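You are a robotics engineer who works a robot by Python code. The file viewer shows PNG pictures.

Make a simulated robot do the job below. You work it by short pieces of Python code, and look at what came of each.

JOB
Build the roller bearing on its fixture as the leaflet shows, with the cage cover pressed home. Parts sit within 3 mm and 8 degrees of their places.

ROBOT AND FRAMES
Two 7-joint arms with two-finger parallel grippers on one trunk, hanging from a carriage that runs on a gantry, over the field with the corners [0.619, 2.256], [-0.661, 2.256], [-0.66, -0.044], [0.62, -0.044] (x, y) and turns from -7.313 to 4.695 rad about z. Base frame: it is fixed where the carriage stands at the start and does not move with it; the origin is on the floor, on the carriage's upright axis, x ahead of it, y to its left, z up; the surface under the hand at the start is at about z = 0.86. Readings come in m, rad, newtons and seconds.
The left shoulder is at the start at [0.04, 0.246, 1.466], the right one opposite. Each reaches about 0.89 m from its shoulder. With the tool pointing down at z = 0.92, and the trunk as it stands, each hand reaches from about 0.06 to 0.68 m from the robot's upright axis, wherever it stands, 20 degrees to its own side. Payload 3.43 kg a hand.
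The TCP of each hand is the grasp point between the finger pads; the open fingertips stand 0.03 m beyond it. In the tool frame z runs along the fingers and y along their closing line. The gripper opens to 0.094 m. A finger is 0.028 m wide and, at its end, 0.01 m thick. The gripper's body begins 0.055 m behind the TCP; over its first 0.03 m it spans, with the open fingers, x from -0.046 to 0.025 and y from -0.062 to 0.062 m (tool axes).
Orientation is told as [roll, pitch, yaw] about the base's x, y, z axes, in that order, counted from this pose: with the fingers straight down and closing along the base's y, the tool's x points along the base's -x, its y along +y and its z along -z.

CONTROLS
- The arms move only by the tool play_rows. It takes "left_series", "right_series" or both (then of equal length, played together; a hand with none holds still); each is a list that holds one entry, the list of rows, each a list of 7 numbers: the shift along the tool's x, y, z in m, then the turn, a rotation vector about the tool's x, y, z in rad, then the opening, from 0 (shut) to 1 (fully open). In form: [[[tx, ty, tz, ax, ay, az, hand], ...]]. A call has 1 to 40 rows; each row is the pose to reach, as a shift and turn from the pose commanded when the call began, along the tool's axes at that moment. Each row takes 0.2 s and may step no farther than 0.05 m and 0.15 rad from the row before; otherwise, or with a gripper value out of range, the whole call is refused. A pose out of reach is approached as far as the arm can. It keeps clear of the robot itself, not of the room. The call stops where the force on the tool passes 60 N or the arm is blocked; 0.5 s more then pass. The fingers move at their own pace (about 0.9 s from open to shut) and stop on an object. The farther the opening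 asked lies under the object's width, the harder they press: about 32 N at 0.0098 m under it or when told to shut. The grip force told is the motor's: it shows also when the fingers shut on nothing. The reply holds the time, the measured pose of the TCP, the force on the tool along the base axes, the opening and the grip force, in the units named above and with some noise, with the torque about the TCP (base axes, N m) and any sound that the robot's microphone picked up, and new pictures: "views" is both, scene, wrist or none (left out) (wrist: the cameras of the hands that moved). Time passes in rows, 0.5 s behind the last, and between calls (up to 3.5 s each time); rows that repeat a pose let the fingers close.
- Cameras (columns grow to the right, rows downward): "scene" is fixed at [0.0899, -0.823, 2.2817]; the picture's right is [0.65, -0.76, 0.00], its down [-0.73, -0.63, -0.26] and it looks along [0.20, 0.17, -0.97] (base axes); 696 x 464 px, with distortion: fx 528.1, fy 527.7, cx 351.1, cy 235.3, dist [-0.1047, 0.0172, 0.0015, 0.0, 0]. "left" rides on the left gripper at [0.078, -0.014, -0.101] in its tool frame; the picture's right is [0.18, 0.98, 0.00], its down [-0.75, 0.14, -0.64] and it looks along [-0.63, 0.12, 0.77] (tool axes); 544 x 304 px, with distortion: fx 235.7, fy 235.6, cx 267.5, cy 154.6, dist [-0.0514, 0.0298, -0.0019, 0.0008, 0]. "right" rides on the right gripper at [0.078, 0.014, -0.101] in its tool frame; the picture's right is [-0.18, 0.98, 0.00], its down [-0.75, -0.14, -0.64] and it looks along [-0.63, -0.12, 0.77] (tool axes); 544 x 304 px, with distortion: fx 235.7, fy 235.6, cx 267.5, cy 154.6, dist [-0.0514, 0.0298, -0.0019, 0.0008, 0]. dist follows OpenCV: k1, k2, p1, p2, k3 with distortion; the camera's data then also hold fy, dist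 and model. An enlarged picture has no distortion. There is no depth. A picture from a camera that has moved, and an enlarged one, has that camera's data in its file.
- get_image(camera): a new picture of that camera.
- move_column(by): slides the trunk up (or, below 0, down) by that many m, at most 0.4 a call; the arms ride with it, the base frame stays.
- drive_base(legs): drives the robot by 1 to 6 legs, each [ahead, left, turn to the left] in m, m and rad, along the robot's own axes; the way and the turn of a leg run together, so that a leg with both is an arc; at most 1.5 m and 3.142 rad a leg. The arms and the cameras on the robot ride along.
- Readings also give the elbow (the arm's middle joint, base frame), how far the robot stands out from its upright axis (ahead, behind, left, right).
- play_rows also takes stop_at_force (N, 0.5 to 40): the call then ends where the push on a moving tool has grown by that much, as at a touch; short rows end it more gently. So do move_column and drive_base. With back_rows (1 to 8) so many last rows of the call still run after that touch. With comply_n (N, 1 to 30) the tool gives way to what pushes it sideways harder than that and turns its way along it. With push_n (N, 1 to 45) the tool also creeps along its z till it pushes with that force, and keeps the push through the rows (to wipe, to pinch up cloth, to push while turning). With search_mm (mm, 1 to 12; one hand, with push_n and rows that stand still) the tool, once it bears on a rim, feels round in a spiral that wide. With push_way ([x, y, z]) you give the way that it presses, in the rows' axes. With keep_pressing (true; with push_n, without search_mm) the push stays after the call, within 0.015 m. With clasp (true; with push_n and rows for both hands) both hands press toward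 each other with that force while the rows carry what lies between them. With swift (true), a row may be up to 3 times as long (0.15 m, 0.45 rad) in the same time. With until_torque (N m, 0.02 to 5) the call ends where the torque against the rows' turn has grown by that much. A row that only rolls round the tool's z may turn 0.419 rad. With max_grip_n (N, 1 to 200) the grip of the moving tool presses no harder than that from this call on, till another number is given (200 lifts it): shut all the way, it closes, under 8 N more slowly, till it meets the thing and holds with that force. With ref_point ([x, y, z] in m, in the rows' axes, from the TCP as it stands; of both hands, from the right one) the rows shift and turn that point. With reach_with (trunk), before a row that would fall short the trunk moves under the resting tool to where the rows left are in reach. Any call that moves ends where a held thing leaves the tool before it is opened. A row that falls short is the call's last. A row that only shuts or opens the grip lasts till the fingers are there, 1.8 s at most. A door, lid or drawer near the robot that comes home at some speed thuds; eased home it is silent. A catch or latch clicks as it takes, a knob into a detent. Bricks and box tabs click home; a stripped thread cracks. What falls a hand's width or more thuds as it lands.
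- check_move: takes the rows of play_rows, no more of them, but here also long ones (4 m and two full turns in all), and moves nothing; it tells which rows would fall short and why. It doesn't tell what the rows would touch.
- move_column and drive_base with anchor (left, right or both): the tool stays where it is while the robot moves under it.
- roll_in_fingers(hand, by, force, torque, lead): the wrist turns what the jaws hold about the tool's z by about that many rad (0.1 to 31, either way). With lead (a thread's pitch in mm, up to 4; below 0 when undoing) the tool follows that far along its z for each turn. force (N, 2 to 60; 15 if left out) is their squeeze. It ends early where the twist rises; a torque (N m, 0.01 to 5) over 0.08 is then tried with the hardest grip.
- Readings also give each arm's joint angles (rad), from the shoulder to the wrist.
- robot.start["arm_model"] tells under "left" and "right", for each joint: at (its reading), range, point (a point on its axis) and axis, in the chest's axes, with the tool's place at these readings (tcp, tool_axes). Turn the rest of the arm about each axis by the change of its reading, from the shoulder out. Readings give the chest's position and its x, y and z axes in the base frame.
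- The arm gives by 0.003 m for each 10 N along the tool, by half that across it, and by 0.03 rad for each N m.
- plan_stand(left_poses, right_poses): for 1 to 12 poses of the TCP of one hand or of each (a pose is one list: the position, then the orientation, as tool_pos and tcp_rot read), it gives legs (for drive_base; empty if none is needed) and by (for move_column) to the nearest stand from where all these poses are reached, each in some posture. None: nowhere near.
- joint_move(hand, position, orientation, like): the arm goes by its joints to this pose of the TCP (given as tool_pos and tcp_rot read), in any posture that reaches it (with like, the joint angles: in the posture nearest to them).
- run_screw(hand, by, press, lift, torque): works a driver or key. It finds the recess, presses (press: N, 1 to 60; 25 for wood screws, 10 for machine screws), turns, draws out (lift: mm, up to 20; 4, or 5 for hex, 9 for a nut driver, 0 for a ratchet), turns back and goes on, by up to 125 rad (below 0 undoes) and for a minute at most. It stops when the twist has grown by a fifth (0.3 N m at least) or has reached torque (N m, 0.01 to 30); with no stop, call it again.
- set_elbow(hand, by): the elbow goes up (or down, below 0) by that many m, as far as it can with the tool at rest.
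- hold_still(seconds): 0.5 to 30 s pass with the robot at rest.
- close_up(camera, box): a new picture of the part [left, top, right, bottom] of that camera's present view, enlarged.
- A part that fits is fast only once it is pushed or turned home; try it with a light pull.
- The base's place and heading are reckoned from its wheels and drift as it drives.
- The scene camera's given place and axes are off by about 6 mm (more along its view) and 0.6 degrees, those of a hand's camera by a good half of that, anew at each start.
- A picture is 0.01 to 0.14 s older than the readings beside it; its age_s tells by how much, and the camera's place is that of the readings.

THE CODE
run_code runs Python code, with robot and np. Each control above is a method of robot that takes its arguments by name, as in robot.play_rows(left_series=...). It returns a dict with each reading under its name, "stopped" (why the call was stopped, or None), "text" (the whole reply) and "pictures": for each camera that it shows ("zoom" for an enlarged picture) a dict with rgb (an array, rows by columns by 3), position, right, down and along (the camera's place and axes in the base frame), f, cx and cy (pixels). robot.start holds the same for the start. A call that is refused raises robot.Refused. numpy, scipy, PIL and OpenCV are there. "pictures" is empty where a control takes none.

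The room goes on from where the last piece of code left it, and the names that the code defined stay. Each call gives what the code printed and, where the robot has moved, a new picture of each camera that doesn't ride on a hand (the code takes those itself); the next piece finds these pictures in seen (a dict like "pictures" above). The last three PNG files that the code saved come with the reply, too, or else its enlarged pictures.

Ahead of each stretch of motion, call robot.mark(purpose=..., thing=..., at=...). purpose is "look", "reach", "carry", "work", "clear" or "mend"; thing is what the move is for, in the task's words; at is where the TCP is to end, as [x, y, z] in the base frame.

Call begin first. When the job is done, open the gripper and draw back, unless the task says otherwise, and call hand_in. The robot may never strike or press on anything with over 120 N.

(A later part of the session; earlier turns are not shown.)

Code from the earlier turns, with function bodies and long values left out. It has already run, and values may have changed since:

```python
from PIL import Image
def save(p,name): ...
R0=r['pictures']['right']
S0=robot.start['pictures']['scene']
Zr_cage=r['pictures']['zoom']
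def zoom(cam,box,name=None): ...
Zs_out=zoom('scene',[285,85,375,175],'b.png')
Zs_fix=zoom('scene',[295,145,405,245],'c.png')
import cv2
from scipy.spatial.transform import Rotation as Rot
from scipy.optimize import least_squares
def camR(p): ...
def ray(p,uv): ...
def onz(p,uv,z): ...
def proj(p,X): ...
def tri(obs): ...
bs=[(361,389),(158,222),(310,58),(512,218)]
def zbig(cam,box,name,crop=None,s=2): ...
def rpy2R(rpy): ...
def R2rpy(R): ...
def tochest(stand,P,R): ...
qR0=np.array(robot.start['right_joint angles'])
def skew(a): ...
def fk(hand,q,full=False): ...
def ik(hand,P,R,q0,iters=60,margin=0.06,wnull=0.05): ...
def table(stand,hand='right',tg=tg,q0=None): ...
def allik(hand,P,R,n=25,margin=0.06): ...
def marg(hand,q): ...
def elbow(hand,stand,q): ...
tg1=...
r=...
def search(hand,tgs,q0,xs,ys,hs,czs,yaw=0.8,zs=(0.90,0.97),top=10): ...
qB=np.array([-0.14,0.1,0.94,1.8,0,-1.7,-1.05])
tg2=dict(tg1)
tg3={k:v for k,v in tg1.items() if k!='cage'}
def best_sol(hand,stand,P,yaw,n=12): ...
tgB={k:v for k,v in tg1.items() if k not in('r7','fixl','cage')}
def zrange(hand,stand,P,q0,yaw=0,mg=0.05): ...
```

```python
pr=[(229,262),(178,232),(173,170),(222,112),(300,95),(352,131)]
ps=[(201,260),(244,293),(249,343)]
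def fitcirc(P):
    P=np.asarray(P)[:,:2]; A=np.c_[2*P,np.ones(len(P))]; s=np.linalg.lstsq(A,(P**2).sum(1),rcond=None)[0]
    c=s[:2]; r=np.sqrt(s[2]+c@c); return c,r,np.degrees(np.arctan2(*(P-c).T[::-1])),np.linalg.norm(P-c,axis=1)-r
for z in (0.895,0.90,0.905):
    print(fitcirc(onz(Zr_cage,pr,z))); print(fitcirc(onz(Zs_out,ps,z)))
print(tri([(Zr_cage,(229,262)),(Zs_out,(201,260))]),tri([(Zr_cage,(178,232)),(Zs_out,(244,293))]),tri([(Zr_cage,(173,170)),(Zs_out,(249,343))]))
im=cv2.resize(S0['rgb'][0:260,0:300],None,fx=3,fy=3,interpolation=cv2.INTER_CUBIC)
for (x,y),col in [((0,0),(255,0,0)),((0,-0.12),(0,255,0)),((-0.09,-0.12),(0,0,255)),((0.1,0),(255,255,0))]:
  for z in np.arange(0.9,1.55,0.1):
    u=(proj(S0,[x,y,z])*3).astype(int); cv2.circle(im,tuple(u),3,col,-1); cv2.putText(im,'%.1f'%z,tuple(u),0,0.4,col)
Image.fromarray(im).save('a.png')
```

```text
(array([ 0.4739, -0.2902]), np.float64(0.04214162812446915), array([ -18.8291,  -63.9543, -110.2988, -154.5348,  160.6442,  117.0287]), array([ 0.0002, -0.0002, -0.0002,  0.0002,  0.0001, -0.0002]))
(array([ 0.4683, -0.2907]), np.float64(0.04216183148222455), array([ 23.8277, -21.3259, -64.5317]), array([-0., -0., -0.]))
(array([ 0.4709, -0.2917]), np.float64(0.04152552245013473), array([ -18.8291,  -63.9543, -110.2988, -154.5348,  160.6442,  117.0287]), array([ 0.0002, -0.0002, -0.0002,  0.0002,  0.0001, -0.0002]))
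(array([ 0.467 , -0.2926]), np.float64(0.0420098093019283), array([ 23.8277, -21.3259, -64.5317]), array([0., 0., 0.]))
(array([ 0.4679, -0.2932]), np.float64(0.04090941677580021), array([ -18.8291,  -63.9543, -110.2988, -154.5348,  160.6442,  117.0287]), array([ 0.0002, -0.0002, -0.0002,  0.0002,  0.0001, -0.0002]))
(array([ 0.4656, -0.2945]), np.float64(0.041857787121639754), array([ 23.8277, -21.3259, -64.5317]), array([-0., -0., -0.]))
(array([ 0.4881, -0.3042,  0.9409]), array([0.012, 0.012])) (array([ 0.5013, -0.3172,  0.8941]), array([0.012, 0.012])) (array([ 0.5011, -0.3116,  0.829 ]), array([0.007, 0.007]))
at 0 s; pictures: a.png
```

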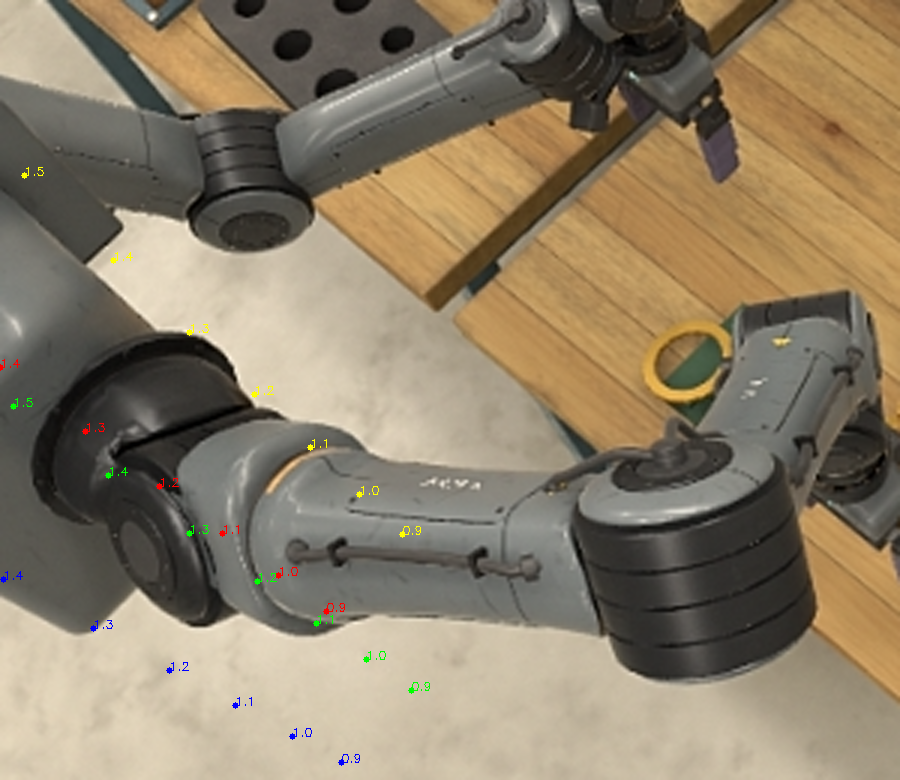

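```python
st0=(0,0,0,1.4664)
a=np.radians(115.5); Pg=np.array([0.468+0.041*np.cos(a),-0.293+0.041*np.sin(a),1.02]); yawg=np.radians(25.5)
sols=allik('right',*tochest(st0,Pg,rpy2R([0,0,yawg])),n=40)
for q in sorted(sols,key=lambda q:q[4]):
    path=np.array([fk('right',qR0+(q-qR0)*t)[0]+[0,0,1.4664] for t in np.linspace(0,1,11)])
    dev=np.linalg.norm(path-np.linspace(path[0],path[-1],11),axis=1).max()
    print(q.round(2),elbow('right',st0,q).round(2),round(dev,3),path.min(0).round(2),path.max(0).round(2))
```

```text
[ 1.03  0.79 -1.37  1.65 -1.4  -0.38  1.91] [ 0.27 -0.47  1.34] 0.158 [ 0.33 -0.5   1.  ] [ 0.45 -0.26  1.13]
[ 1.04  0.79 -1.38  1.65 -1.4  -0.38  1.91] [ 0.27 -0.47  1.34] 0.158 [ 0.33 -0.5   1.  ] [ 0.45 -0.26  1.13]
[ 1.05  0.8  -1.4   1.65 -1.38 -0.37  1.92] [ 0.27 -0.47  1.34] 0.157 [ 0.32 -0.5   1.  ] [ 0.45 -0.26  1.13]
[ 1.1   0.8  -1.47  1.66 -1.35 -0.34  1.93] [ 0.27 -0.47  1.35] 0.155 [ 0.32 -0.5   1.  ] [ 0.45 -0.26  1.13]
[ 1.11  0.8  -1.48  1.66 -1.35 -0.34  1.93] [ 0.27 -0.47  1.35] 0.155 [ 0.32 -0.5   1.  ] [ 0.45 -0.26  1.13]
[ 1.26  0.8  -1.7   1.68 -1.24 -0.26  1.98] [ 0.29 -0.47  1.38] 0.146 [ 0.32 -0.49  1.  ] [ 0.45 -0.26  1.13]
[ 1.37  0.78 -1.87  1.7  -1.15 -0.2   2.03] [ 0.29 -0.46  1.41] 0.138 [ 0.32 -0.48  0.99] [ 0.45 -0.26  1.13]
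[ 1.57  0.71 -2.18  1.73 -0.97 -0.09  2.12] [ 0.31 -0.45  1.45] 0.124 [ 0.31 -0.47  0.99] [ 0.45 -0.23  1.13]
[ 0.18 -0.24  0.4   1.74 -0.89 -1.95  0.04] [ 0.13 -0.18  1.14] 0.216 [ 0.35 -0.53  1.02] [ 0.47 -0.26  1.16]
[ 0.18 -0.24  0.4   1.74 -0.88 -1.95  0.03] [ 0.13 -0.18  1.14] 0.215 [ 0.35 -0.53  1.02] [ 0.47 -0.26  1.16]
[ 1.69  0.63 -2.37  1.75 -0.83 -0.02  2.2 ] [ 0.33 -0.43  1.48] 0.118 [ 0.31 -0.47  0.99] [ 0.45 -0.21  1.13]
[ 0.16 -0.22  0.37  1.75 -0.83 -1.94  0.  ] [ 0.12 -0.18  1.14] 0.213 [ 0.35 -0.52  1.02] [ 0.48 -0.26  1.16]
[ 0.1  -0.11  0.19  1.79 -0.42 -1.89 -0.23] [ 0.1  -0.21  1.13] 0.204 [ 0.35 -0.51  1.02] [ 0.48 -0.26  1.15]
[ 0.08 -0.03  0.06  1.8  -0.1  -1.88 -0.41] [ 0.1  -0.24  1.13] 0.207 [ 0.35 -0.5   1.02] [ 0.49 -0.26  1.15]
[ 0.08  0.05 -0.05  1.8   0.18 -1.88 -0.57] [ 0.1  -0.26  1.13] 0.215 [ 0.35 -0.51  1.02] [ 0.5  -0.26  1.15]
[ 0.17  0.25 -0.36  1.74  0.89 -1.95 -0.98] [ 0.12 -0.32  1.14] 0.253 [ 0.35 -0.54  1.02] [ 0.52 -0.26  1.17]
[ 0.17  0.25 -0.36  1.74  0.89 -1.95 -0.98] [ 0.12 -0.32  1.14] 0.253 [ 0.35 -0.54  1.02] [ 0.52 -0.26  1.17]
at 0 s; pictures: none, as the robot has not moved
```

```python
def zoomat(cam,X,half=45,name=None,base=None):
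    p=base if base is not None else robot.get_image(camera=cam)['pictures'][cam]
    u=proj(p,np.array(X,float)); H,W=p['rgb'].shape[:2]; hh=half*H/W
    cx=np.clip(u[0],half,W-half); cy=np.clip(u[1],hh,H-hh)
    return zoom(cam,[int(round(cx-half)),int(round(cy-hh)),int(round(cx+half)),int(round(cy+hh))],name)
BOLT0=np.array([[0.3954,-0.5682,0.881],[0.3949,-0.4039,0.881],[0.538,-0.4043,0.881],[0.539,-0.5671,0.881]])
V0=dict(b=[zoomat('right',b,40,base=R0) for b in BOLT0],fix=zoomat('right',[0.467,-0.486,0.88],40,base=R0),r8=zoomat('right',[0.34,-0.526,0.89],40,base=R0),r12=zoomat('right',[0.627,-0.51,0.89],45,base=R0),cov=zoomat('right',[0.41,-0.08,0.88],70,base=R0),rd=robot.start)
robot.mark(purpose='reach',thing='cage',at=[0.450,-0.256,0.912])
r=robot.joint_move(hand='right',position=Pg.tolist(),orientation=[0,0,yawg],like=[0.1,-0.11,0.19,1.79,-0.42,-1.89,-0.23])
print(r['text']); last=r
R1=robot.get_image(camera='right')['pictures']['right']; save(R1,'a.png')
Z1=zoomat('right',[0.468,-0.293,0.89],75,'b.png',R1)
```

```text
Traceback (most recent call last):
  File "code20", line 9, in <module>
    r=robot.joint_move(hand='right',position=Pg.tolist(),orientation=[0,0,yawg],like=[0.1,-0.11,0.19,1.79,-0.42,-1.89,-0.23])
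Refused: it found no way there; nothing moved
at 0 s; pictures: scene, 032_zoom.png, 033_zoom.png, 034_zoom.png
```

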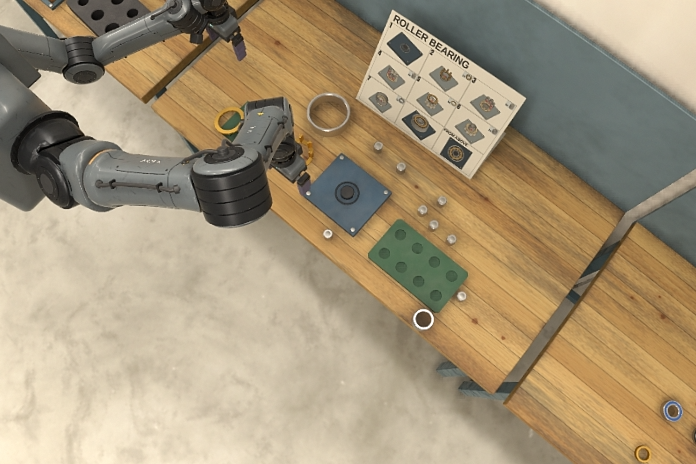

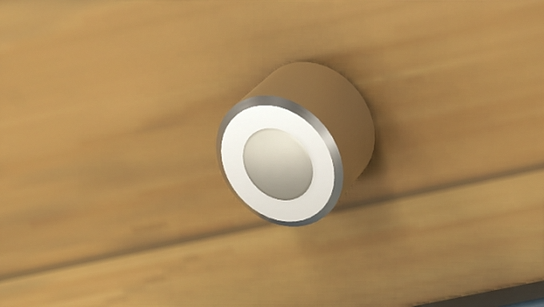

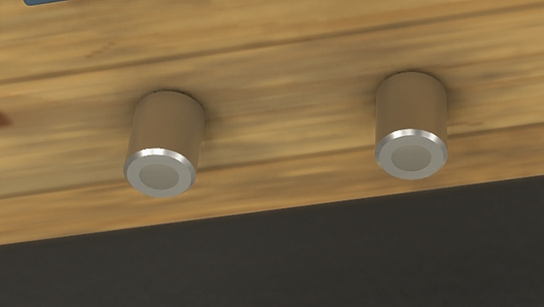

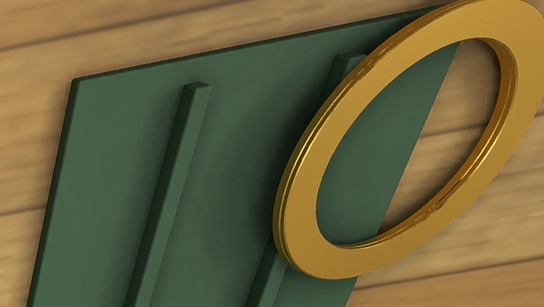

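```python
def segdev(path):
    a,b=path[0],path[-1]; d=b-a; t=np.clip((path-a)@d/(d@d),0,1); return np.linalg.norm(path-(a+t[:,None]*d),axis=1).max()
for P in [Pg,Pg+[0,0,0.03],Pg+[0,0,-0.03],Pg+[-0.05,0,0],Pg+[0,-0.075,0],Pg+[0.035,-0.075,0],Pg+[-0.08,-0.08,0.0]]:
    out=[]
    for q in allik('right',*tochest(st0,P,rpy2R([0,0,yawg])),n=40):
        if q[5]>-1.2: continue
        path=np.array([fk('right',qR0+(q-qR0)*t)[0]+[0,0,1.4664] for t in np.linspace(0,1,21)])
        out.append((round(segdev(path),3),round(np.linalg.norm(path-np.linspace(path[0],path[-1],21),axis=1).max(),3),q.round(2),path[10].round(2)))
    out.sort(key=lambda o:o[0]); print(P,out[:2])
```

```text
[ 0.4503 -0.256   1.02  ] [(np.float64(0.17), np.float64(0.206), array([ 0.11, -0.13,  0.22,  1.78, -0.49, -1.9 , -0.19]), array([ 0.48, -0.51,  1.13])), (np.float64(0.172), np.float64(0.214), array([ 0.16, -0.22,  0.36,  1.75, -0.8 , -1.93, -0.01]), array([ 0.48, -0.52,  1.13]))]
[ 0.4503 -0.256   1.05  ] []
[ 0.4503 -0.256   0.99  ] [(np.float64(0.174), np.float64(0.213), array([ 0.1 , -0.11,  0.23,  1.71, -0.58, -1.82, -0.1 ]), array([ 0.48, -0.52,  1.11])), (np.float64(0.175), np.float64(0.212), array([ 0.08, -0.09,  0.19,  1.72, -0.46, -1.81, -0.18]), array([ 0.48, -0.52,  1.11]))]
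[ 0.4003 -0.256   1.02  ] [(np.float64(0.142), np.float64(0.18), array([-0.07, -0.  ,  0.03,  1.96,  0.  , -1.89, -0.47]), array([ 0.47, -0.47,  1.12])), (np.float64(0.151), np.float64(0.191), array([-0.06,  0.1 , -0.1 ,  1.95,  0.31, -1.9 , -0.63]), array([ 0.48, -0.48,  1.13]))]
[ 0.4503 -0.331   1.02  ] [(np.float64(0.215), np.float64(0.23), array([ 0.09,  0.04,  0.17,  1.77,  0.08, -1.87, -0.7 ]), array([ 0.51, -0.53,  1.18])), (np.float64(0.222), np.float64(0.237), array([ 0.09,  0.1 ,  0.08,  1.77,  0.3 , -1.88, -0.83]), array([ 0.52, -0.54,  1.18]))]
[ 0.4853 -0.331   1.02  ] [(np.float64(0.232), np.float64(0.245), array([ 0.24, -0.06,  0.37,  1.63, -0.49, -1.87, -0.32]), array([ 0.51, -0.56,  1.18])), (np.float64(0.235), np.float64(0.25), array([ 0.28, -0.1 ,  0.47,  1.6 , -0.73, -1.89, -0.17]), array([ 0.5 , -0.57,  1.18]))]
[ 0.3703 -0.336   1.02  ] [(np.float64(0.164), np.float64(0.201), array([-0.03, -0.21,  0.5 ,  2.  , -0.54, -1.91, -0.45]), array([ 0.48, -0.5 ,  1.17])), (np.float64(0.164), np.float64(0.196), array([-0.12, -0.01,  0.24,  2.01,  0.07, -1.89, -0.74]), array([ 0.49, -0.49,  1.16]))]
at 0 s; pictures: none, as the robot has not moved
```

```python
P1=np.array([0.395,-0.252,1.02])
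q,e=ik('right',*tochest(st0,P1,rpy2R([0,0,yawg])),[-0.07,-0.05,0.1,1.96,-0.15,-1.89,-0.4]); print(q,e)
robot.mark(purpose='reach',thing='cage',at=[0.450,-0.256,0.912])
r=robot.joint_move(hand='right',position=P1.tolist(),orientation=[0,0,yawg],like=q.tolist())
print(r['text']); last=r
R1=robot.get_image(camera='right')['pictures']['right']; save(R1,'a.png')
Z1=zoomat('right',[0.468,-0.293,0.89],75,'b.png',R1)
```

```text
[-0.0819 -0.0484  0.0724  1.9745 -0.1342 -1.8917 -0.3939] 6.007707228164431e-05
Traceback (most recent call last):
  File "code22", line 4, in <module>
    r=robot.joint_move(hand='right',position=P1.tolist(),orientation=[0,0,yawg],like=q.tolist())
Refused: it found no way there; nothing moved
at 0 s; pictures: scene
```

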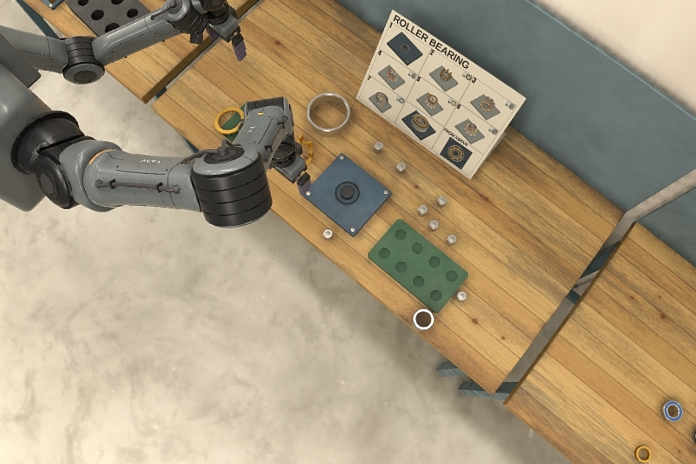

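```python
from scipy.interpolate import CubicSpline
from scipy.spatial.transform import Slerp
last=robot.start
def meas(hand,r=None):
    r=r or last
    return np.array(r[hand+'_tool_pos'],float),rpy2R(r[hand+'_tcp_rot'])
def torows(P0,R0_,poses):
    return [[*map(float,R0_.T@(P-P0)),*map(float,Rot.from_matrix(R0_.T@R).as_rotvec()),float(g)] for P,R,g in poses]
P0,Rr0=meas('right')
for P,y in [(P1,yawg),(Pg,yawg),(Pg+[0,0,-0.11],yawg),(np.array([0.45,-0.33,0.91]),np.radians(-19.5)),(np.array([0.43,-0.31,0.91]),np.radians(115.5))]:
    r=robot.check_move(right_series=[torows(P0,Rr0,[(P,rpy2R([0,0,y]),0.5)])]); print(P,r['text']); print()
print({k:v for k,v in r.items() if k!='text'})
q1=q
for t in np.linspace(0,1,11):
    p,R,pts,ax=fk('right',qR0+(q1-qR0)*t,True); print(round(t,1),p+[0,0,1.4664],np.degrees(np.arccos(-R[2,2])).round(1),pts[3]+[0,0,1.4664])
```

```text
[ 0.395 -0.252  1.02 ] right hand would fall short: row 1 (row 1: joint 1, 2 at its end (1 is at the shoulder); short by 0.046 m and 0.105 rad; another posture of the arm reaches the last pose; with reach_with the robot looks for a place from which the rows are in reach)

[ 0.4503 -0.256   1.02  ] right hand would fall short: row 1 (row 1: joint 1, 2 at its end (1 is at the shoulder); short by 0.062 m and 0.122 rad; another posture of the arm reaches the last pose; with reach_with the robot looks for a place from which the rows are in reach)

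[ 0.4503 -0.256   0.91  ] right hand would fall short: row 1 (row 1: joint 1, 2 at its end (1 is at the shoulder); short by 0.152 m and 0.244 rad; another posture of the arm reaches the last pose; with reach_with the robot looks for a place from which the rows are in reach)

[ 0.45 -0.33  0.91] right hand would fall short: row 1 (row 1: joint 1, 2 at its end (1 is at the shoulder); short by 0.126 m and 0.175 rad; another posture of the arm reaches the last pose; with reach_with the robot looks for a place from which the rows are in reach)

[ 0.43 -0.31  0.91] right hand would fall short: row 1 (row 1: joint 1, 2 at its end (1 is at the shoulder); short by 0.126 m and 0.995 rad; another posture of the arm reaches the last pose; with reach_with the robot looks for a place from which the rows are in reach)

{'stopped': None, 'right hand would fall short': 'row 1 (row 1: joint 1, 2 at its end (1 is at the shoulder); short by 0.126 m and 0.995 rad; another posture of the arm reaches the last pose; with reach_with the robot looks for a place from which the rows are in reach)', 'pictures': {}}
0.0 [ 0.3473 -0.4061  1.1341] 0.0 [ 0.1786 -0.5279  1.5976]
0.1 [ 0.3893 -0.4098  1.1285] 14.8 [ 0.1341 -0.5622  1.5504]
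0.2 [ 0.4254 -0.4206  1.1288] 27.7 [ 0.0924 -0.5812  1.4937]
0.3 [ 0.4512 -0.4369  1.1298] 38.0 [ 0.0565 -0.5841  1.4306]
0.4 [ 0.4645 -0.4542  1.1258] 44.7 [ 0.0285 -0.5707  1.3648]
0.5 [ 0.4655 -0.466   1.1132] 47.1 [ 0.0098 -0.5416  1.3004]
0.6 [ 0.4568 -0.4648  1.0915] 45.1 [ 0.0009 -0.4983  1.2413]
0.7 [ 0.4422 -0.4442  1.0639] 38.7 [ 0.0013 -0.4427  1.1914]
0.8 [ 0.4254 -0.4009  1.037 ] 28.5 [ 0.01   -0.3777  1.1541]
0.9 [ 0.4094 -0.3352  1.0195] 15.3 [ 0.0248 -0.3063  1.1319]
code23:15: RuntimeWarning: invalid value encountered in arccos
  p,R,pts,ax=fk('right',qR0+(q1-qR0)*t,True); print(round(t,1),p+[0,0,1.4664],np.degrees(np.arccos(-R[2,2])).round(1),pts[3]+[0,0,1.4664])
1.0 [ 0.395 -0.252  1.02 ] nan [ 0.0433 -0.2321  1.1265]
at 0 s; pictures: scene
```

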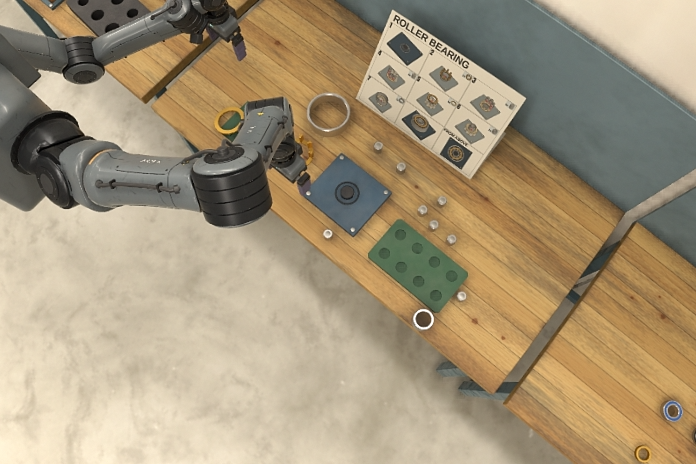

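```python
cands=[]
for yd in (25.5,70.5,-19.5):
    for dx,dy,zz in [(0,0,0.99),(-0.05,0,0.99),(-0.09,0.02,0.99),(-0.05,0.04,0.99),(-0.13,0.0,0.99)]:
        a=np.radians(yd+90); P=np.array([0.468+0.041*np.cos(a)+dx,-0.293+0.041*np.sin(a)+dy,zz])
        q,e=ik('right',*tochest(st0,P,rpy2R([0,0,np.radians(yd)])),[-0.07,-0.0,0.05,1.9,0,-1.8,-0.4+np.radians(25.5-yd)])
        path=np.array([fk('right',qR0+(q-qR0)*t)[0]+[0,0,1.4664] for t in np.linspace(0,1,21)])
        cands.append((yd,P,q,e,segdev(path),path[:,2].min()))
robot.mark(purpose='reach',thing='cage',at=[0.450,-0.256,0.912])
done=False
for yd,P,q,e,dv,zm in cands:
    if e>1e-3 or zm<0.975: continue
    try:
        r=robot.joint_move(hand='right',position=P.tolist(),orientation=[0,0,float(np.radians(yd))],like=q.tolist())
        print('moved',yd,P,q); print(r['text']); last=r; done=True; break
    except robot.Refused as ex:
        print(yd,P,q.round(2),round(dv,3),ex)
if done:
    R1=robot.get_image(camera='right')['pictures']['right']; save(R1,'a.png')
    Z1=zoomat('right',[0.468,-0.293,0.89],85,'b.png',R1)
```

```text
25.5 [ 0.4503 -0.256   0.99  ] [ 0.06 -0.    0.03  1.74 -0.02 -1.8  -0.45] 0.182 it found no way there; nothing moved
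25.5 [ 0.4003 -0.256   0.99  ] [-0.09 -0.01  0.04  1.89 -0.02 -1.81 -0.46] 0.147 it found no way there; nothing moved
25.5 [ 0.3603 -0.236   0.99  ] [-0.2   0.   -0.02  2.   -0.02 -1.8  -0.4 ] 0.117 it found no way there; nothing moved
25.5 [ 0.4003 -0.216   0.99  ] [-0.08  0.   -0.08  1.89 -0.01 -1.81 -0.36] 0.138 it found no way there; nothing moved
moved 25.5 [ 0.3203 -0.256   0.99  ] [-0.3266 -0.0192  0.0418  2.1072 -0.0227 -1.78   -0.4688]
clock: 5.1
left_tool_pos: [0.5342, -0.0033, 1.0831]
left_tcp_rot: [0.0, 0.002, 0.0]
left_ft_force: [0.8, 0.1, 0.1]
left_wrist_torque: [-0.01, -0.02, 0.02]
left_grip_width: 0.094
left_finger_force: 0.0
left_joint angles: [0.517, -0.201, -0.515, 1.337, 0.3, -1.894, 0.257]
left_elbow: [0.2262, 0.1649, 1.1954]
right_tool_pos: [0.3195, -0.2554, 0.9894]
right_tcp_rot: [-0.002, 0.002, 0.445]
right_ft_force: [0.5, -0.4, -1.0]
right_wrist_torque: [-0.01, -0.01, -0.02]
right_grip_width: 0.094
right_finger_force: 0.1
right_joint angles: [-0.326, -0.026, 0.051, 2.108, -0.052, -1.782, -0.45]
right_elbow: [-0.0397, -0.2396, 1.1354]
trunk travel left (down, up): [-0.619, 0.162]
robot x, y, heading: [-0.0002, -0.0003, 0.005]
stands out: [0.581, 0.101, 0.314, 0.318]
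chest position: [-0.0001, 0.0007, 1.4658]
chest axes: [[1.0, 0.0, -0.0001], [0.0, 1.0, 0.0], [0.0001, 0.0, 1.0]]
at 5 s; pictures: scene, a.png, b.png
```

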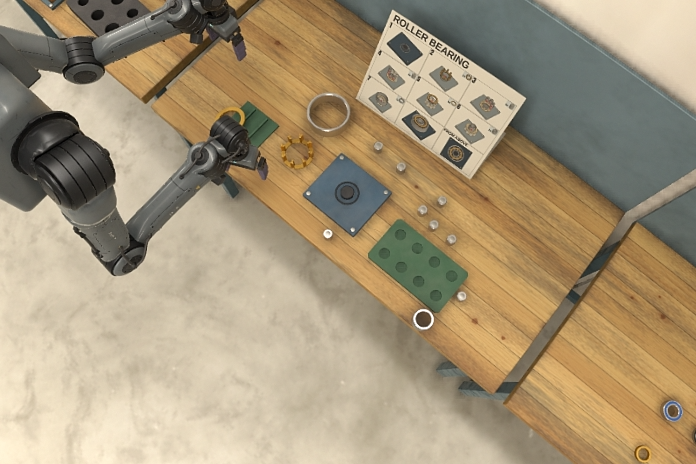

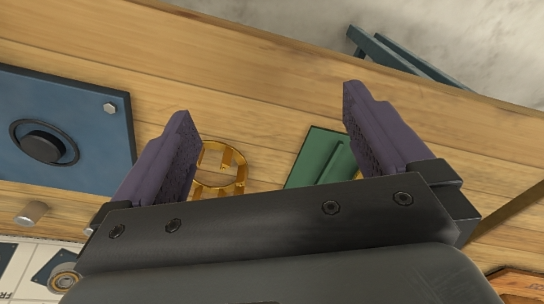

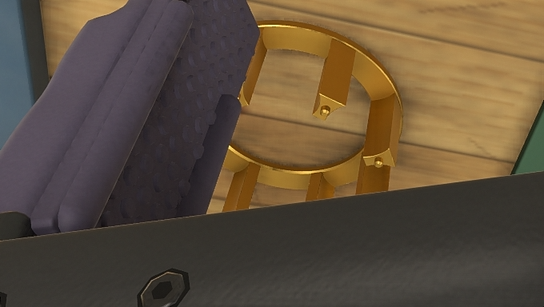

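```python
V1=dict(b=[None,zoomat('right',BOLT0[1],40,base=R1)],fix=zoomat('right',[0.467,-0.486,0.88],55,base=R1),r12=zoomat('right',[0.631,-0.462,0.88],40,base=R1),cage=zoom('right',[180,135,290,200]),rd=last)
Zs_cage=zoom('scene',[262,125,332,178],'a.png')
Zs_fix2=zoom('scene',[295,148,400,240])
def grid(ims,name,cols=2):
    ims=[i['rgb'] if isinstance(i,dict) else i for i in ims]
    h=max(i.shape[0] for i in ims); w=max(i.shape[1] for i in ims); rows=-(-len(ims)//cols)
    G=np.zeros((rows*h,cols*w,3),np.uint8)
    for k,i in enumerate(ims): G[k//cols*h:k//cols*h+i.shape[0],k%cols*w:k%cols*w+i.shape[1]]=i
    Image.fromarray(G).save(name)
grid([V1['b'][1],V1['fix'],V1['r12'],V1['cage']],'b.png')
grid(V0['b']+[V0['fix']],'c.png')
for p,rd in ((R0,robot.start),(R1,last)):
    P,R=meas('right',rd); print(R.T@(p['position']-P),Rot.from_matrix(R.T@camR(p)).as_rotvec())
```

```text
[ 0.0771  0.0146 -0.103 ] [-0.5057 -0.6095  1.6758]
[ 0.078   0.0143 -0.1028] [-0.507  -0.6084  1.6751]
at 5 s; pictures: a.png, b.png, c.png
```

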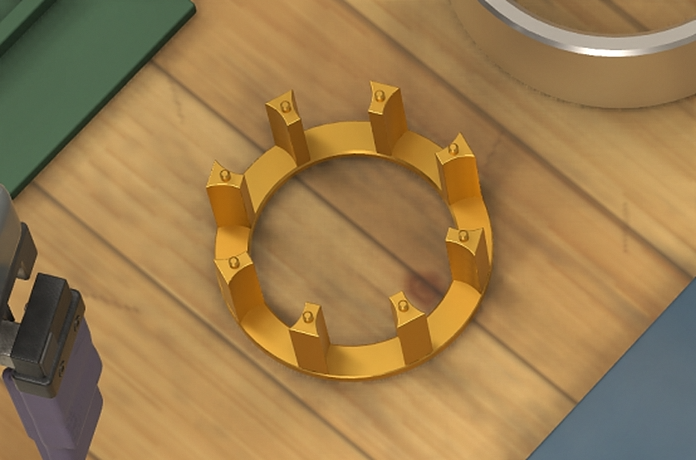

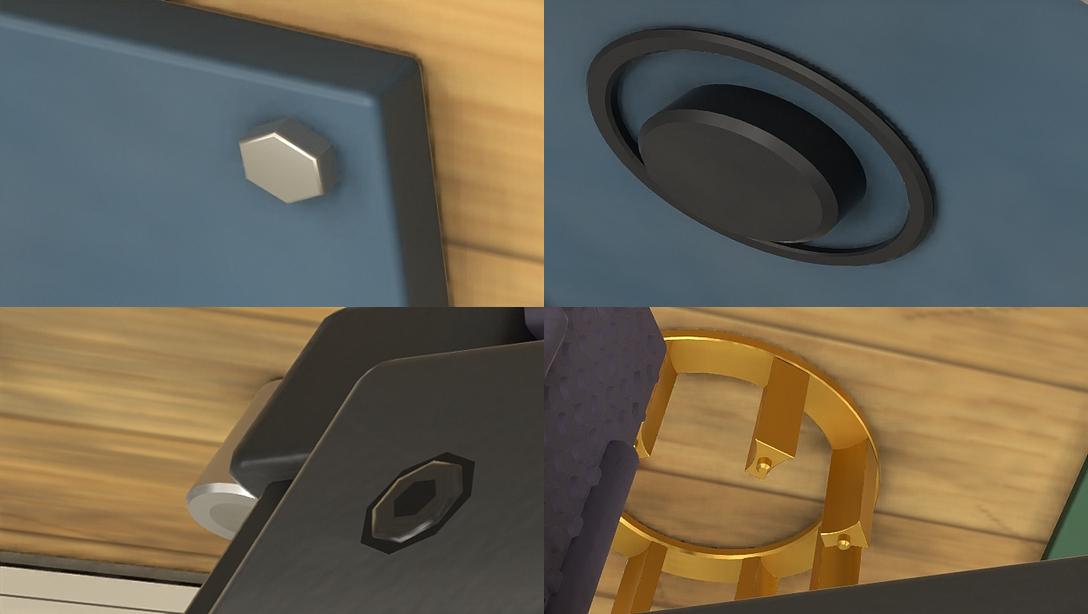

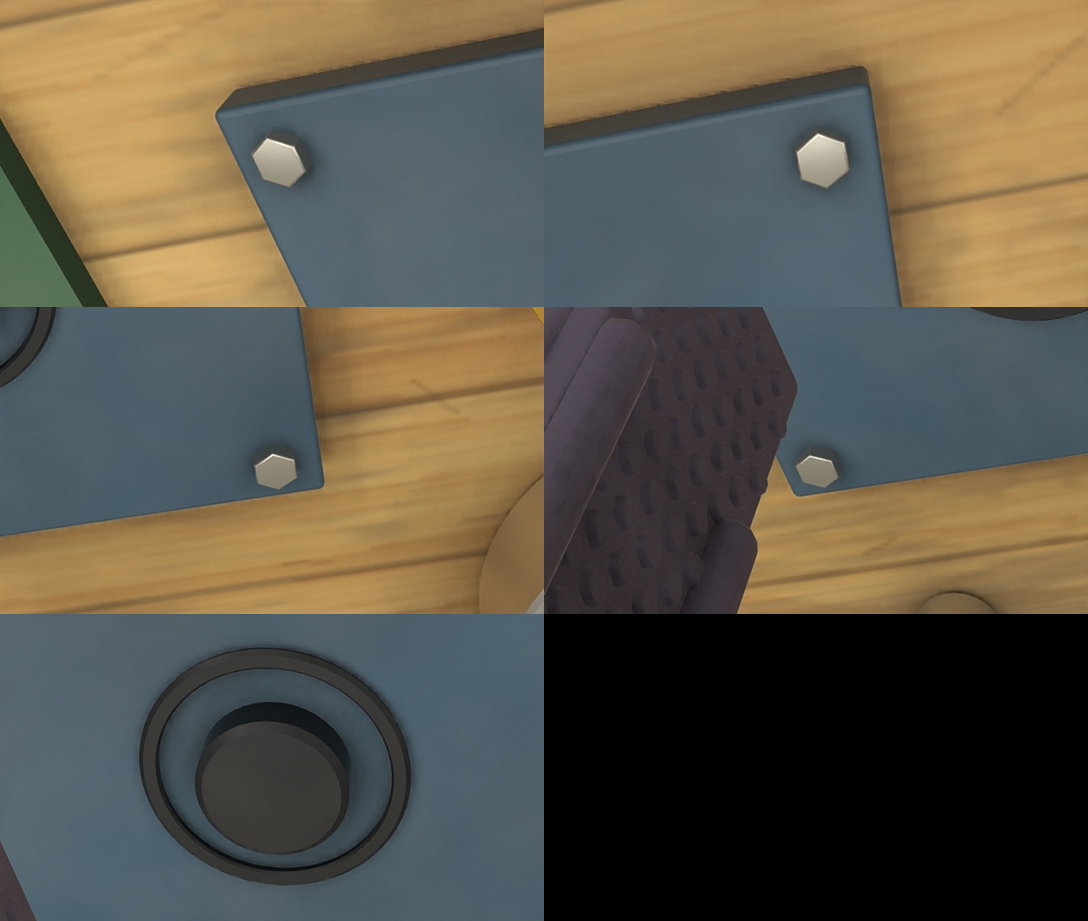

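```python
from scipy.ndimage import map_coordinates, gaussian_filter
CAL={'right':np.zeros(6),'scene':np.zeros(6),'left':np.zeros(6)}
def cor(p,cam,d=None):
    d=CAL[cam] if d is None else d
    R=p['_R'] if '_R' in p else p.setdefault('_R',camR(p))
    Rn=R@cv2.Rodrigues(np.array(d[3:],float))[0]
    o={k:v for k,v in p.items() if k!='_R'}; o['position']=np.array(p['position'])+R@d[:3]; o['right'],o['down'],o['along']=Rn.T; o['_Rc']=Rn
    return o
def camR(p):
    if '_Rc' in p: return p['_Rc']
    M=np.array([p['right'],p['down'],p['along']]).T
    U,_,Vt=np.linalg.svd(M); return U@Vt
def circ(c,r,ang): return np.c_[c[0]+r*np.cos(ang),c[1]+r*np.sin(ang),np.full(len(ang),c[2])]
def edges(p,c,r,ang=None,w=6,pol=0,chan=None,sig=1.0,minG=1.0):
    ang=np.linspace(0,2*np.pi,72,endpoint=False) if ang is None else ang
    im=p['rgb'].astype(float); g=im.mean(2) if chan is None else im@np.array(chan,float); g=gaussian_filter(g,sig)
    u=proj(p,circ(c,r,ang)); t=proj(p,circ(c,r,ang+0.01))-u; n=np.c_[t[:,1],-t[:,0]]; n/=np.linalg.norm(n,axis=1)[:,None]
    n*=np.sign(((proj(p,circ(c,r*1.01,ang))-u)*n).sum(1))[:,None]
    s=np.arange(-w,w+0.01,0.25); out=[]; H,W=g.shape
    for ui,ni in zip(u,n):
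        pts=ui+s[:,None]*ni
        if pts.min()<1 or pts[:,0].max()>W-2 or pts[:,1].max()>H-2: continue
        v=map_coordinates(g,[pts[:,1],pts[:,0]],order=1); d=gaussian_filter(np.gradient(v,s),2); d=np.abs(d) if pol==0 else pol*d
        k=d.argmax()
        if 0<k<len(s)-1 and d[k]>minG: out.append(pts[k])
    return np.array(out).reshape(-1,2)
def rfit(P,c0,r0,fixr=False,tol=0.0003):
    P=P[:,:2]
    f=(lambda x:np.linalg.norm(P-x[:2],axis=1)-r0) if fixr else (lambda x:np.linalg.norm(P-x[:2],axis=1)-x[2])
    x=np.r_[c0[:2]] if fixr else np.r_[c0[:2],r0]
    for sc in (4*tol,tol,tol/2): x=least_squares(f,x,loss='cauchy',f_scale=sc,x_scale=1e-3).x
    e=f(x); return x[:2],(r0 if fixr else x[2]),np.abs(e)<tol,e
def findcirc(p,c,r,ws=(8,3),fixr=False,tol=0.0003,**kw):
    c=np.array(c,float)
    for w in ws:
        E=edges(p,c,r,w=w,**kw); cc,r,inl,e=rfit(onz(p,E,c[2]),c,r,fixr,tol); c[:2]=cc
    return c,r,E[inl],len(E)
def draw(p,circs=(),pts=(),uv=(),s=2):
    im=cv2.resize(p['rgb'],None,fx=s,fy=s,interpolation=cv2.INTER_CUBIC)
    cols=[(255,0,0),(0,255,0),(0,255,255),(255,0,255),(255,255,0),(0,80,255)]
    f=lambda u:tuple(np.round(np.clip((np.array(u)+0.5)*s-0.5,-1e4,1e4)).astype(int).tolist())
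    for k,(c,r) in enumerate(circs):
        for u in proj(p,circ(c,r,np.linspace(0,6.283,60))): cv2.circle(im,f(u),1,cols[k%6],-1)
    for X in pts: cv2.drawMarker(im,f(proj(p,np.array(X))),(255,0,0),cv2.MARKER_CROSS,9)
    for u in uv: cv2.circle(im,f(u),1,(0,255,0),-1)
    return im
ims=[]; EPOST=[]
for p,uv in ((V0['fix'],(271.5,178.5)),(V1['fix'],(187.5,181)),(Zs_fix,(335,217))):
    c,r_,E,n=findcirc(p,onz(p,uv,0.888),0.0158,minG=0.4,ws=(4,3)); print(c,r_,len(E),n); EPOST.append(E)
    ims.append(draw(p,uv=E,s=1.5))
grid(ims,'a.png')
```

```text
[ 0.4694 -0.4863  0.888 ] 0.015715826374419064 7 8
[ 0.4693 -0.4852  0.888 ] 0.0172375072573864 22 26
[ 0.4662 -0.4853  0.888 ] 0.01827278356970355 38 49
at 5 s; pictures: none, as the robot has not moved
```

```python
OBS=[]  # (cam, viewid, pic, feature, uv, sigma_px)
def add(cam,vid,p,ft,uv,s=1.0): OBS.append((cam,vid,p,ft,np.array(uv,float),s))
for k,uv in enumerate([(279,162),(278,160),(275.5,165),(273,164)]): add('right','v0',V0['b'][k],('b',k),uv)
add('right','v0',V0['fix'],('post',0),(271.5,178.5),1.5)
add('right','v1',V1['b'][1],('b',1),(282,168))
add('right','v1',V1['fix'],('post',0),(186.5,183),2.5)
add('right','v1',V1['cage'],('pin',4),(219,161.5),1.5); add('right','v1',V1['cage'],('pin',3),(300,238.5),1.5)
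for k,uv in enumerate([(380,94),(286,105),(225,174),(234,261),(308,315),(404,304),(463,235),(453,148)]): add('scene','s',Zs_cage,('pin',k),uv)
for k,uv in zip([6,5,4,3,2],[(178,233),(173,172),(222,113),(300,96),(353,133)]): add('right','v0',Zr_cage,('pin',k),uv,1.5)
for k,uv in enumerate(bs): add('scene','s',Zs_fix,('b',k),uv)
add('scene','s',Zs_fix,('post',0),(335,217))
add('scene','s',Zs_fix,('pt','r8'),(247,407)); add('right','v0',V0['r8'],('pt','r8'),(277.5,164))
FREE={'r8':[0.3404,-0.5259,0.8915]}
PAR=dict(fx=0.467,fy=-0.486,fyaw=0.0,bx=0.0712,by=0.082,bz=0.881,pz=0.888,cx=0.468,cy=-0.293,cyaw=np.radians(25.5),cr=0.0415,cz=0.903)
def feat(ft,P,F):
    if ft[0]=='b':
        sx,sy=[(-1,-1),(-1,1),(1,1),(1,-1)][ft[1]]; c,s=np.cos(P['fyaw']),np.sin(P['fyaw'])
        return np.array([P['fx']+c*sx*P['bx']-s*sy*P['by'],P['fy']+s*sx*P['bx']+c*sy*P['by'],P['bz']])
    if ft[0]=='post': return np.array([P['fx'],P['fy'],P['pz']])
    if ft[0]=='pin':
        a=P['cyaw']+ft[1]*np.pi/4; return np.array([P['cx']+P['cr']*np.cos(a),P['cy']+P['cr']*np.sin(a),P['cz']])
    return np.array(F[ft[1]])
def BA(verbose=True):
    global PAR
    pk=list(PAR); fk_=list(FREE); vs=sorted({o[1] for o in OBS if o[0]!='scene'})
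    x0=np.r_[CAL['right'],CAL['scene'],[PAR[k] for k in pk],np.array([FREE[k] for k in fk_]).ravel(),np.zeros(6*len(vs))]
    n1=12+len(pk); n2=n1+3*len(fk_)
    def res(x):
        P=dict(zip(pk,x[12:n1])); F=dict(zip(fk_,x[n1:n2].reshape(-1,3))); V=dict(zip(vs,x[n2:].reshape(-1,6)))
        out=[]
        for cam,vid,p,ft,uv,s in OBS:
            d=x[:6]+V[vid] if cam=='right' else x[6:12]
            out.append((proj(cor(p,cam,d),feat(ft,P,F))-uv)/s)
        return np.r_[np.concatenate(out),x[:6]/[.002,.002,.003,.004,.004,.004],x[6:12]/[.005,.005,.008,.008,.008,.008],(x[n2:].reshape(-1,6)/[.0002,.0002,.0002,.0006,.0006,.0006]).ravel()]
    s=least_squares(res,x0,x_scale=1e-3); x=s.x; sd=np.sqrt(np.diag(np.linalg.pinv(s.jac.T@s.jac)))
    CAL['right']=x[:6]; CAL['scene']=x[6:12]; PAR=dict(zip(pk,x[12:n1])); FREE.update(zip(fk_,x[n1:n2].reshape(-1,3)))
    print('right',x[:6],sd[:6]); print('scene',x[6:12],sd[6:12]); print({k:(round(float(v),4),round(float(e),4)) for k,v,e in zip(pk,x[12:n1],sd[12:n1])}); print(FREE)
    print('cost',2*s.cost,'n',2*len(OBS)); print(dict(zip(vs,x[n2:].reshape(-1,6))))
    if verbose:
        for o,e in zip(OBS,s.fun[:2*len(OBS)].reshape(-1,2)):
            if np.abs(e).max()>1.5: print(o[0],o[1],o[3],e)
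BA()
```

```text
right [-0.0182 -0.0165 -0.0441  0.0306  0.0219 -0.0052] [0.0014 0.0017 0.0025 0.0027 0.0031 0.0029]
scene [-0.017   0.0019  0.0745 -0.0115 -0.0291  0.0237] [0.0042 0.0042 0.0047 0.0033 0.0033 0.0038]
{'fx': (0.3961, 0.0024), 'fy': (-0.4756, 0.0016), 'fyaw': (0.0197, 0.0035), 'bx': (0.0644, 0.0003), 'by': (0.0727, 0.0003), 'bz': (0.9385, 0.0031), 'pz': (0.9401, 0.0031), 'cx': (0.4071, 0.0026), 'cy': (-0.2944, 0.0018), 'cyaw': (0.4024, 0.0048), 'cr': (0.0374, 0.0002), 'cz': (0.9419, 0.0031)}
{'r8': array([ 0.2821, -0.511 ,  0.9562])}
cost 3067.2803940356553 n 58
{'v0': array([ 0.0005,  0.0002, -0.0009, -0.0003,  0.0016,  0.0017]), 'v1': array([-0.0007, -0.0003,  0.0008,  0.001 , -0.0011, -0.0018])}
right v0 ('b', 1) [-4.7904 -3.7144]
right v0 ('b', 2) [-4.5234 -0.0057]
right v0 ('b', 3) [-1.5745  6.2794]
right v0 ('post', 0) [ 0.3808 -6.6604]
right v1 ('b', 1) [4.7603 5.2384]
right v1 ('post', 0) [-3.4662  4.952 ]
right v1 ('pin', 4) [-25.0045   7.3576]
right v1 ('pin', 3) [ 10.1447 -26.9425]
scene s ('pin', 0) [2.3172 0.6417]
scene s ('pin', 1) [ 3.5178 -0.2846]
scene s ('pin', 2) [ 3.4269 -1.4945]
scene s ('pin', 3) [ 0.8632 -1.9223]
scene s ('pin', 4) [-2.1018 -1.3415]
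scene s ('pin', 5) [-4.1122 -0.5107]
scene s ('pin', 6) [-2.0749 -0.4049]
right v0 ('pin', 6) [ 5.847  -0.7539]
right v0 ('pin', 5) [8.7879 0.0723]
right v0 ('pin', 4) [10.1473  2.7689]
right v0 ('pin', 3) [7.3857 5.5651]
right v0 ('pin', 2) [3.3564 6.8077]
scene s ('b', 0) [ 2.9474 -1.1984]
scene s ('b', 1) [ 1.8492 10.3074]
scene s ('b', 2) [-4.8891  3.8468]
scene s ('b', 3) [-3.3566 -6.6471]
scene s ('post', 0) [-1.1332  3.867 ]
at 5 s; pictures: none, as the robot has not moved
```

```python
OBS[7]=OBS[7][:3]+(('pin',3),)+OBS[7][4:]; OBS[8]=OBS[8][:3]+(('pin',2),)+OBS[8][4:]
CAL['right']=np.zeros(6); CAL['scene']=np.zeros(6)
BA()
```

```text
right [ 0.0005 -0.0003  0.0001  0.0057  0.0009  0.0012] [0.0015 0.0017 0.0026 0.0026 0.0031 0.0028]
scene [-0.0028 -0.0002 -0.0039  0.0012  0.0017 -0.0015] [0.0043 0.0043 0.005  0.0031 0.0031 0.0038]
{'fx': (0.4673, 0.0026), 'fy': (-0.4841, 0.0017), 'fyaw': (0.0024, 0.0035), 'bx': (0.0723, 0.0003), 'by': (0.0823, 0.0003), 'bz': (0.8801, 0.0032), 'pz': (0.8872, 0.0032), 'cx': (0.4695, 0.0027), 'cy': (-0.2903, 0.0019), 'cyaw': (0.4447, 0.0047), 'cr': (0.0415, 0.0002), 'cz': (0.899, 0.0032)}
{'r8': array([ 0.3395, -0.5243,  0.8909])}
cost 12.918828872654213 n 58
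{'v0': array([ 0.    ,  0.    ,  0.    ,  0.0001, -0.    ,  0.    ]), 'v1': array([-0., -0., -0.,  0.,  0., -0.])}
at 5 s; pictures: none, as the robot has not moved
```

```python
FT_open=[zoom('right',[145,100,225,170]),zoom('right',[320,70,400,140])]
CMD={'right':(np.array([0.3203,-0.256,0.99]),rpy2R([0,0,yawg]),1.0),'left':(np.array([0.5344,-0.0035,1.0842]),rpy2R([0,0,0]),1.0)}
LOG=[]
def chaikin(W,rad):
    W=[np.array(w,float) for w in W]; out=[W[0]]
    for i in range(1,len(W)-1):
        a,b,c=W[i-1],W[i],W[i+1]; la=np.linalg.norm(b-a); lc=np.linalg.norm(c-b)
        rr=rad[i-1] if np.ndim(rad) else rad
        ra=min(rr,la*(1.0 if i==1 else 0.5)); rc=min(rr,lc*(1.0 if i==len(W)-2 else 0.5))
        p0=b+(a-b)/la*ra; p2=b+(c-b)/lc*rc
        for t in np.linspace(0,1,12): out.append((1-t)**2*p0+2*t*(1-t)*b+t*t*p2)
    out.append(W[-1]); return np.array(out)
def sstep(x): x=np.clip(x,0,1); return x*x*(3-2*x)
def path(hand,W,R=None,g=None,v=0.036,rad=0.03,rspan=(0,1),gspan=(0,1),n=None,start=None):
    P0,R0_,g0=start or CMD[hand]; R=R0_ if R is None else R; g=g0 if g is None else g
    C=chaikin([P0]+list(W),rad); s=np.r_[0,np.cumsum(np.linalg.norm(np.diff(C,axis=0),axis=1))]; L=max(s[-1],1e-9)
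    rv=Rot.from_matrix(R0_.T@R).as_rotvec()
    def prof(t,a=0.3):
        vm=1/(1-a); return np.where(t<a,vm*t*t/(2*a),np.where(t>1-a,1-vm*(1-t)**2/(2*a),vm*(t-a/2)))
    for N in ([n] if n else range(2,41)):
        u=prof(np.arange(0,N+1)/N); fr=np.clip((u-rspan[0])/(rspan[1]-rspan[0]),0,1)
        if np.diff(u).max()*L<=v and np.diff(fr).max()*np.linalg.norm(rv)<=0.145: break
    fg=np.clip((u-gspan[0])/(gspan[1]-gspan[0]),0,1)
    return [(np.array([np.interp(ui*L,s,C[:,k]) for k in range(3)]),R0_@Rot.from_rotvec(rv*f).as_matrix(),g0+(g-g0)*h) for ui,f,h in list(zip(u,fr,fg))[1:]]
def brief(r,hands=('right',)):
    for h in hands:
        print(h,'pos',r[h+'_tool_pos'],'rot',r[h+'_tcp_rot'],'F',r[h+'_ft_force'],'T',r[h+'_wrist_torque'],'w',r[h+'_grip_width'],'gf',r[h+'_finger_force'],'q',np.round(r[h+'_joint angles'],2))
    std=('stopped','text','clock','pictures','trunk travel left (down, up)','robot x, y, heading','stands out','chest position','chest axes')
    print('  t',r['clock'],'stopped',r['stopped'],'chest',r['chest position'],{k:v for k,v in r.items() if k not in std and not k.startswith(('left_','right_'))})
    for l in r['text'].split('\n'):
        if l.split(':')[0] not in r: print('  >>',l)
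def play(right=None,left=None,check=True,**kw):
    global last
    a={}
    for h,ps in (('right',right),('left',left)):
        if ps: a[h+'_series']=[torows(CMD[h][0],CMD[h][1],ps)]
    if check:
        c=robot.check_move(**a)
        if 'would fall short' in c['text']: print('CHECK:',c['text']); raise RuntimeError('short')
    r=robot.play_rows(**a,**kw); last=r; LOG.append(r)
    for h,ps in (('right',right),('left',left)):
        if ps:
            if r['stopped'] or 'push_n' in kw or 'comply_n' in kw: CMD[h]=(*meas(h),ps[-1][2])
            else: CMD[h]=ps[-1]
    brief(r,[h for h,ps in (('right',right),('left',left)) if ps]); return r
def pic(cam='right',name=None):
    p=robot.get_image(camera=cam)['pictures'][cam]
    if name: save(p,name)
    return p
G=lambda w: w/0.094
pg=feat(('pin',2),PAR,FREE)
robot.mark(purpose='reach',thing='cage',at=[float(pg[0]),float(pg[1]),0.906])
play(right=path('right',[[pg[0],pg[1],0.985],[pg[0],pg[1],0.955]],R=rpy2R([0,0,PAR['cyaw']]),g=G(0.036),rad=0.06))
R2=pic('right','a.png')
V2=dict(cage=zoomat('right',[PAR['cx'],PAR['cy'],0.89],130,'b.png',R2),ft=zoom('right',[205,85,315,155],'c.png'),rd=last)
```

```text
right pos [0.4499, -0.2531, 0.9541] rot [0.0, 0.001, 0.443] F [0.0, -0.1, 0.0] T [0.0, 0.03, -0.02] w 0.0365 gf 0.1 q [ 0.05  0.02 -0.04  1.64  0.17 -1.7  -0.58]
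  t 7.1 stopped None chest [-0.0004, -0.0001, 1.4675] {"right joints allow a turn about the tool's z of": [4.538, -3.491]}
at 8 s; pictures: scene, a.png, b.png, c.png
```

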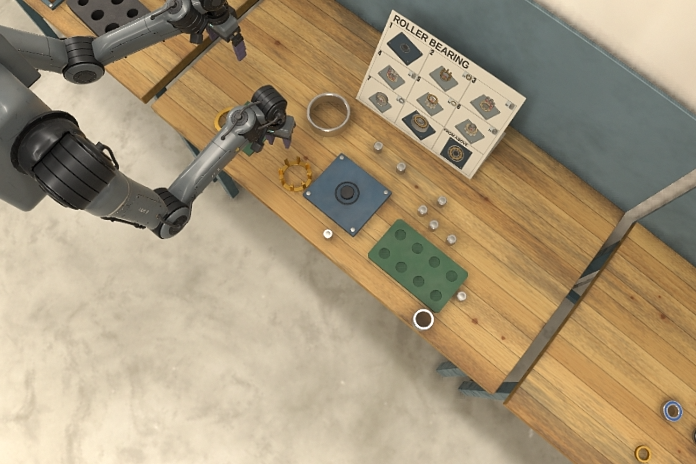

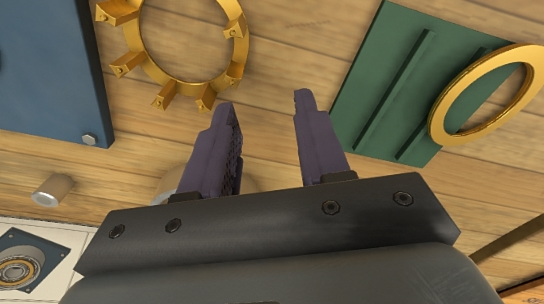

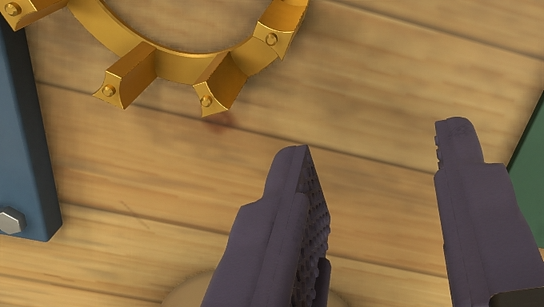

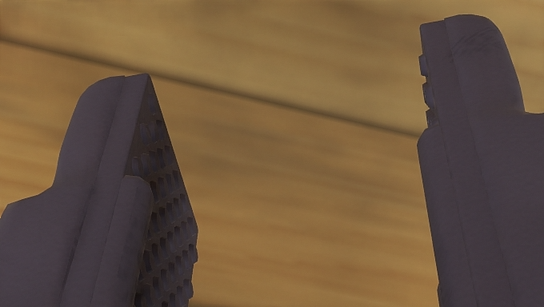

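```python
S2=pic('scene'); R2=pic('right')
d=np.abs(S2['rgb'].astype(int)-S0['rgb']).sum(2)
Zs_cage2=zoom('scene',[260,148,330,201],'a.png')
V2['cage']=zoom('right',[85,0,265,115],'b.png')
V2['b2']=zoomat('right',feat(('b',2),PAR,FREE),40,base=R2)
V2['r1']=zoomat('right',[0.631,-0.462,0.88],40,base=R2)
V2['cov']=zoom('right',[400,35,544,155])
V2['rest']=zoom('right',[320,0,500,170])
grid([V2['b2'],V2['r1'],V2['cov'],np.repeat(np.clip(d,0,255).astype(np.uint8)[:307,:544,None],3,2)],'c.png')
print(last['text'])
```

```text
clock: 7.1
left_tool_pos: [0.5343, -0.0033, 1.0831]
left_tcp_rot: [0.0, 0.002, 0.0]
left_ft_force: [-0.2, -0.7, 0.9]
left_wrist_torque: [-0.01, -0.01, 0.04]
left_grip_width: 0.094
left_finger_force: 0.2
left_joint angles: [0.517, -0.201, -0.515, 1.335, 0.3, -1.892, 0.255]
left_elbow: [0.2253, 0.163, 1.1939]
right_tool_pos: [0.4499, -0.2531, 0.9541]
right_tcp_rot: [0.0, 0.001, 0.443]
right_ft_force: [0.0, -0.1, 0.0]
right_wrist_torque: [0.0, 0.03, -0.02]
right_grip_width: 0.0365
right_finger_force: 0.1
right_joint angles: [0.052, 0.021, -0.035, 1.644, 0.173, -1.696, -0.583]
right_elbow: [0.0909, -0.2533, 1.1294]
right joints allow a turn about the tool's z of: [4.538, -3.491]
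trunk travel left (down, up): [-0.619, 0.162]
robot x, y, heading: [-0.0002, -0.0003, 0.005]
stands out: [0.581, 0.094, 0.314, 0.308]
chest position: [-0.0004, -0.0001, 1.4675]
chest axes: [[1.0, 0.0, 0.0], [0.0, 1.0, 0.0], [0.0, 0.0, 1.0]]
at 8 s; pictures: a.png, b.png, c.png
```

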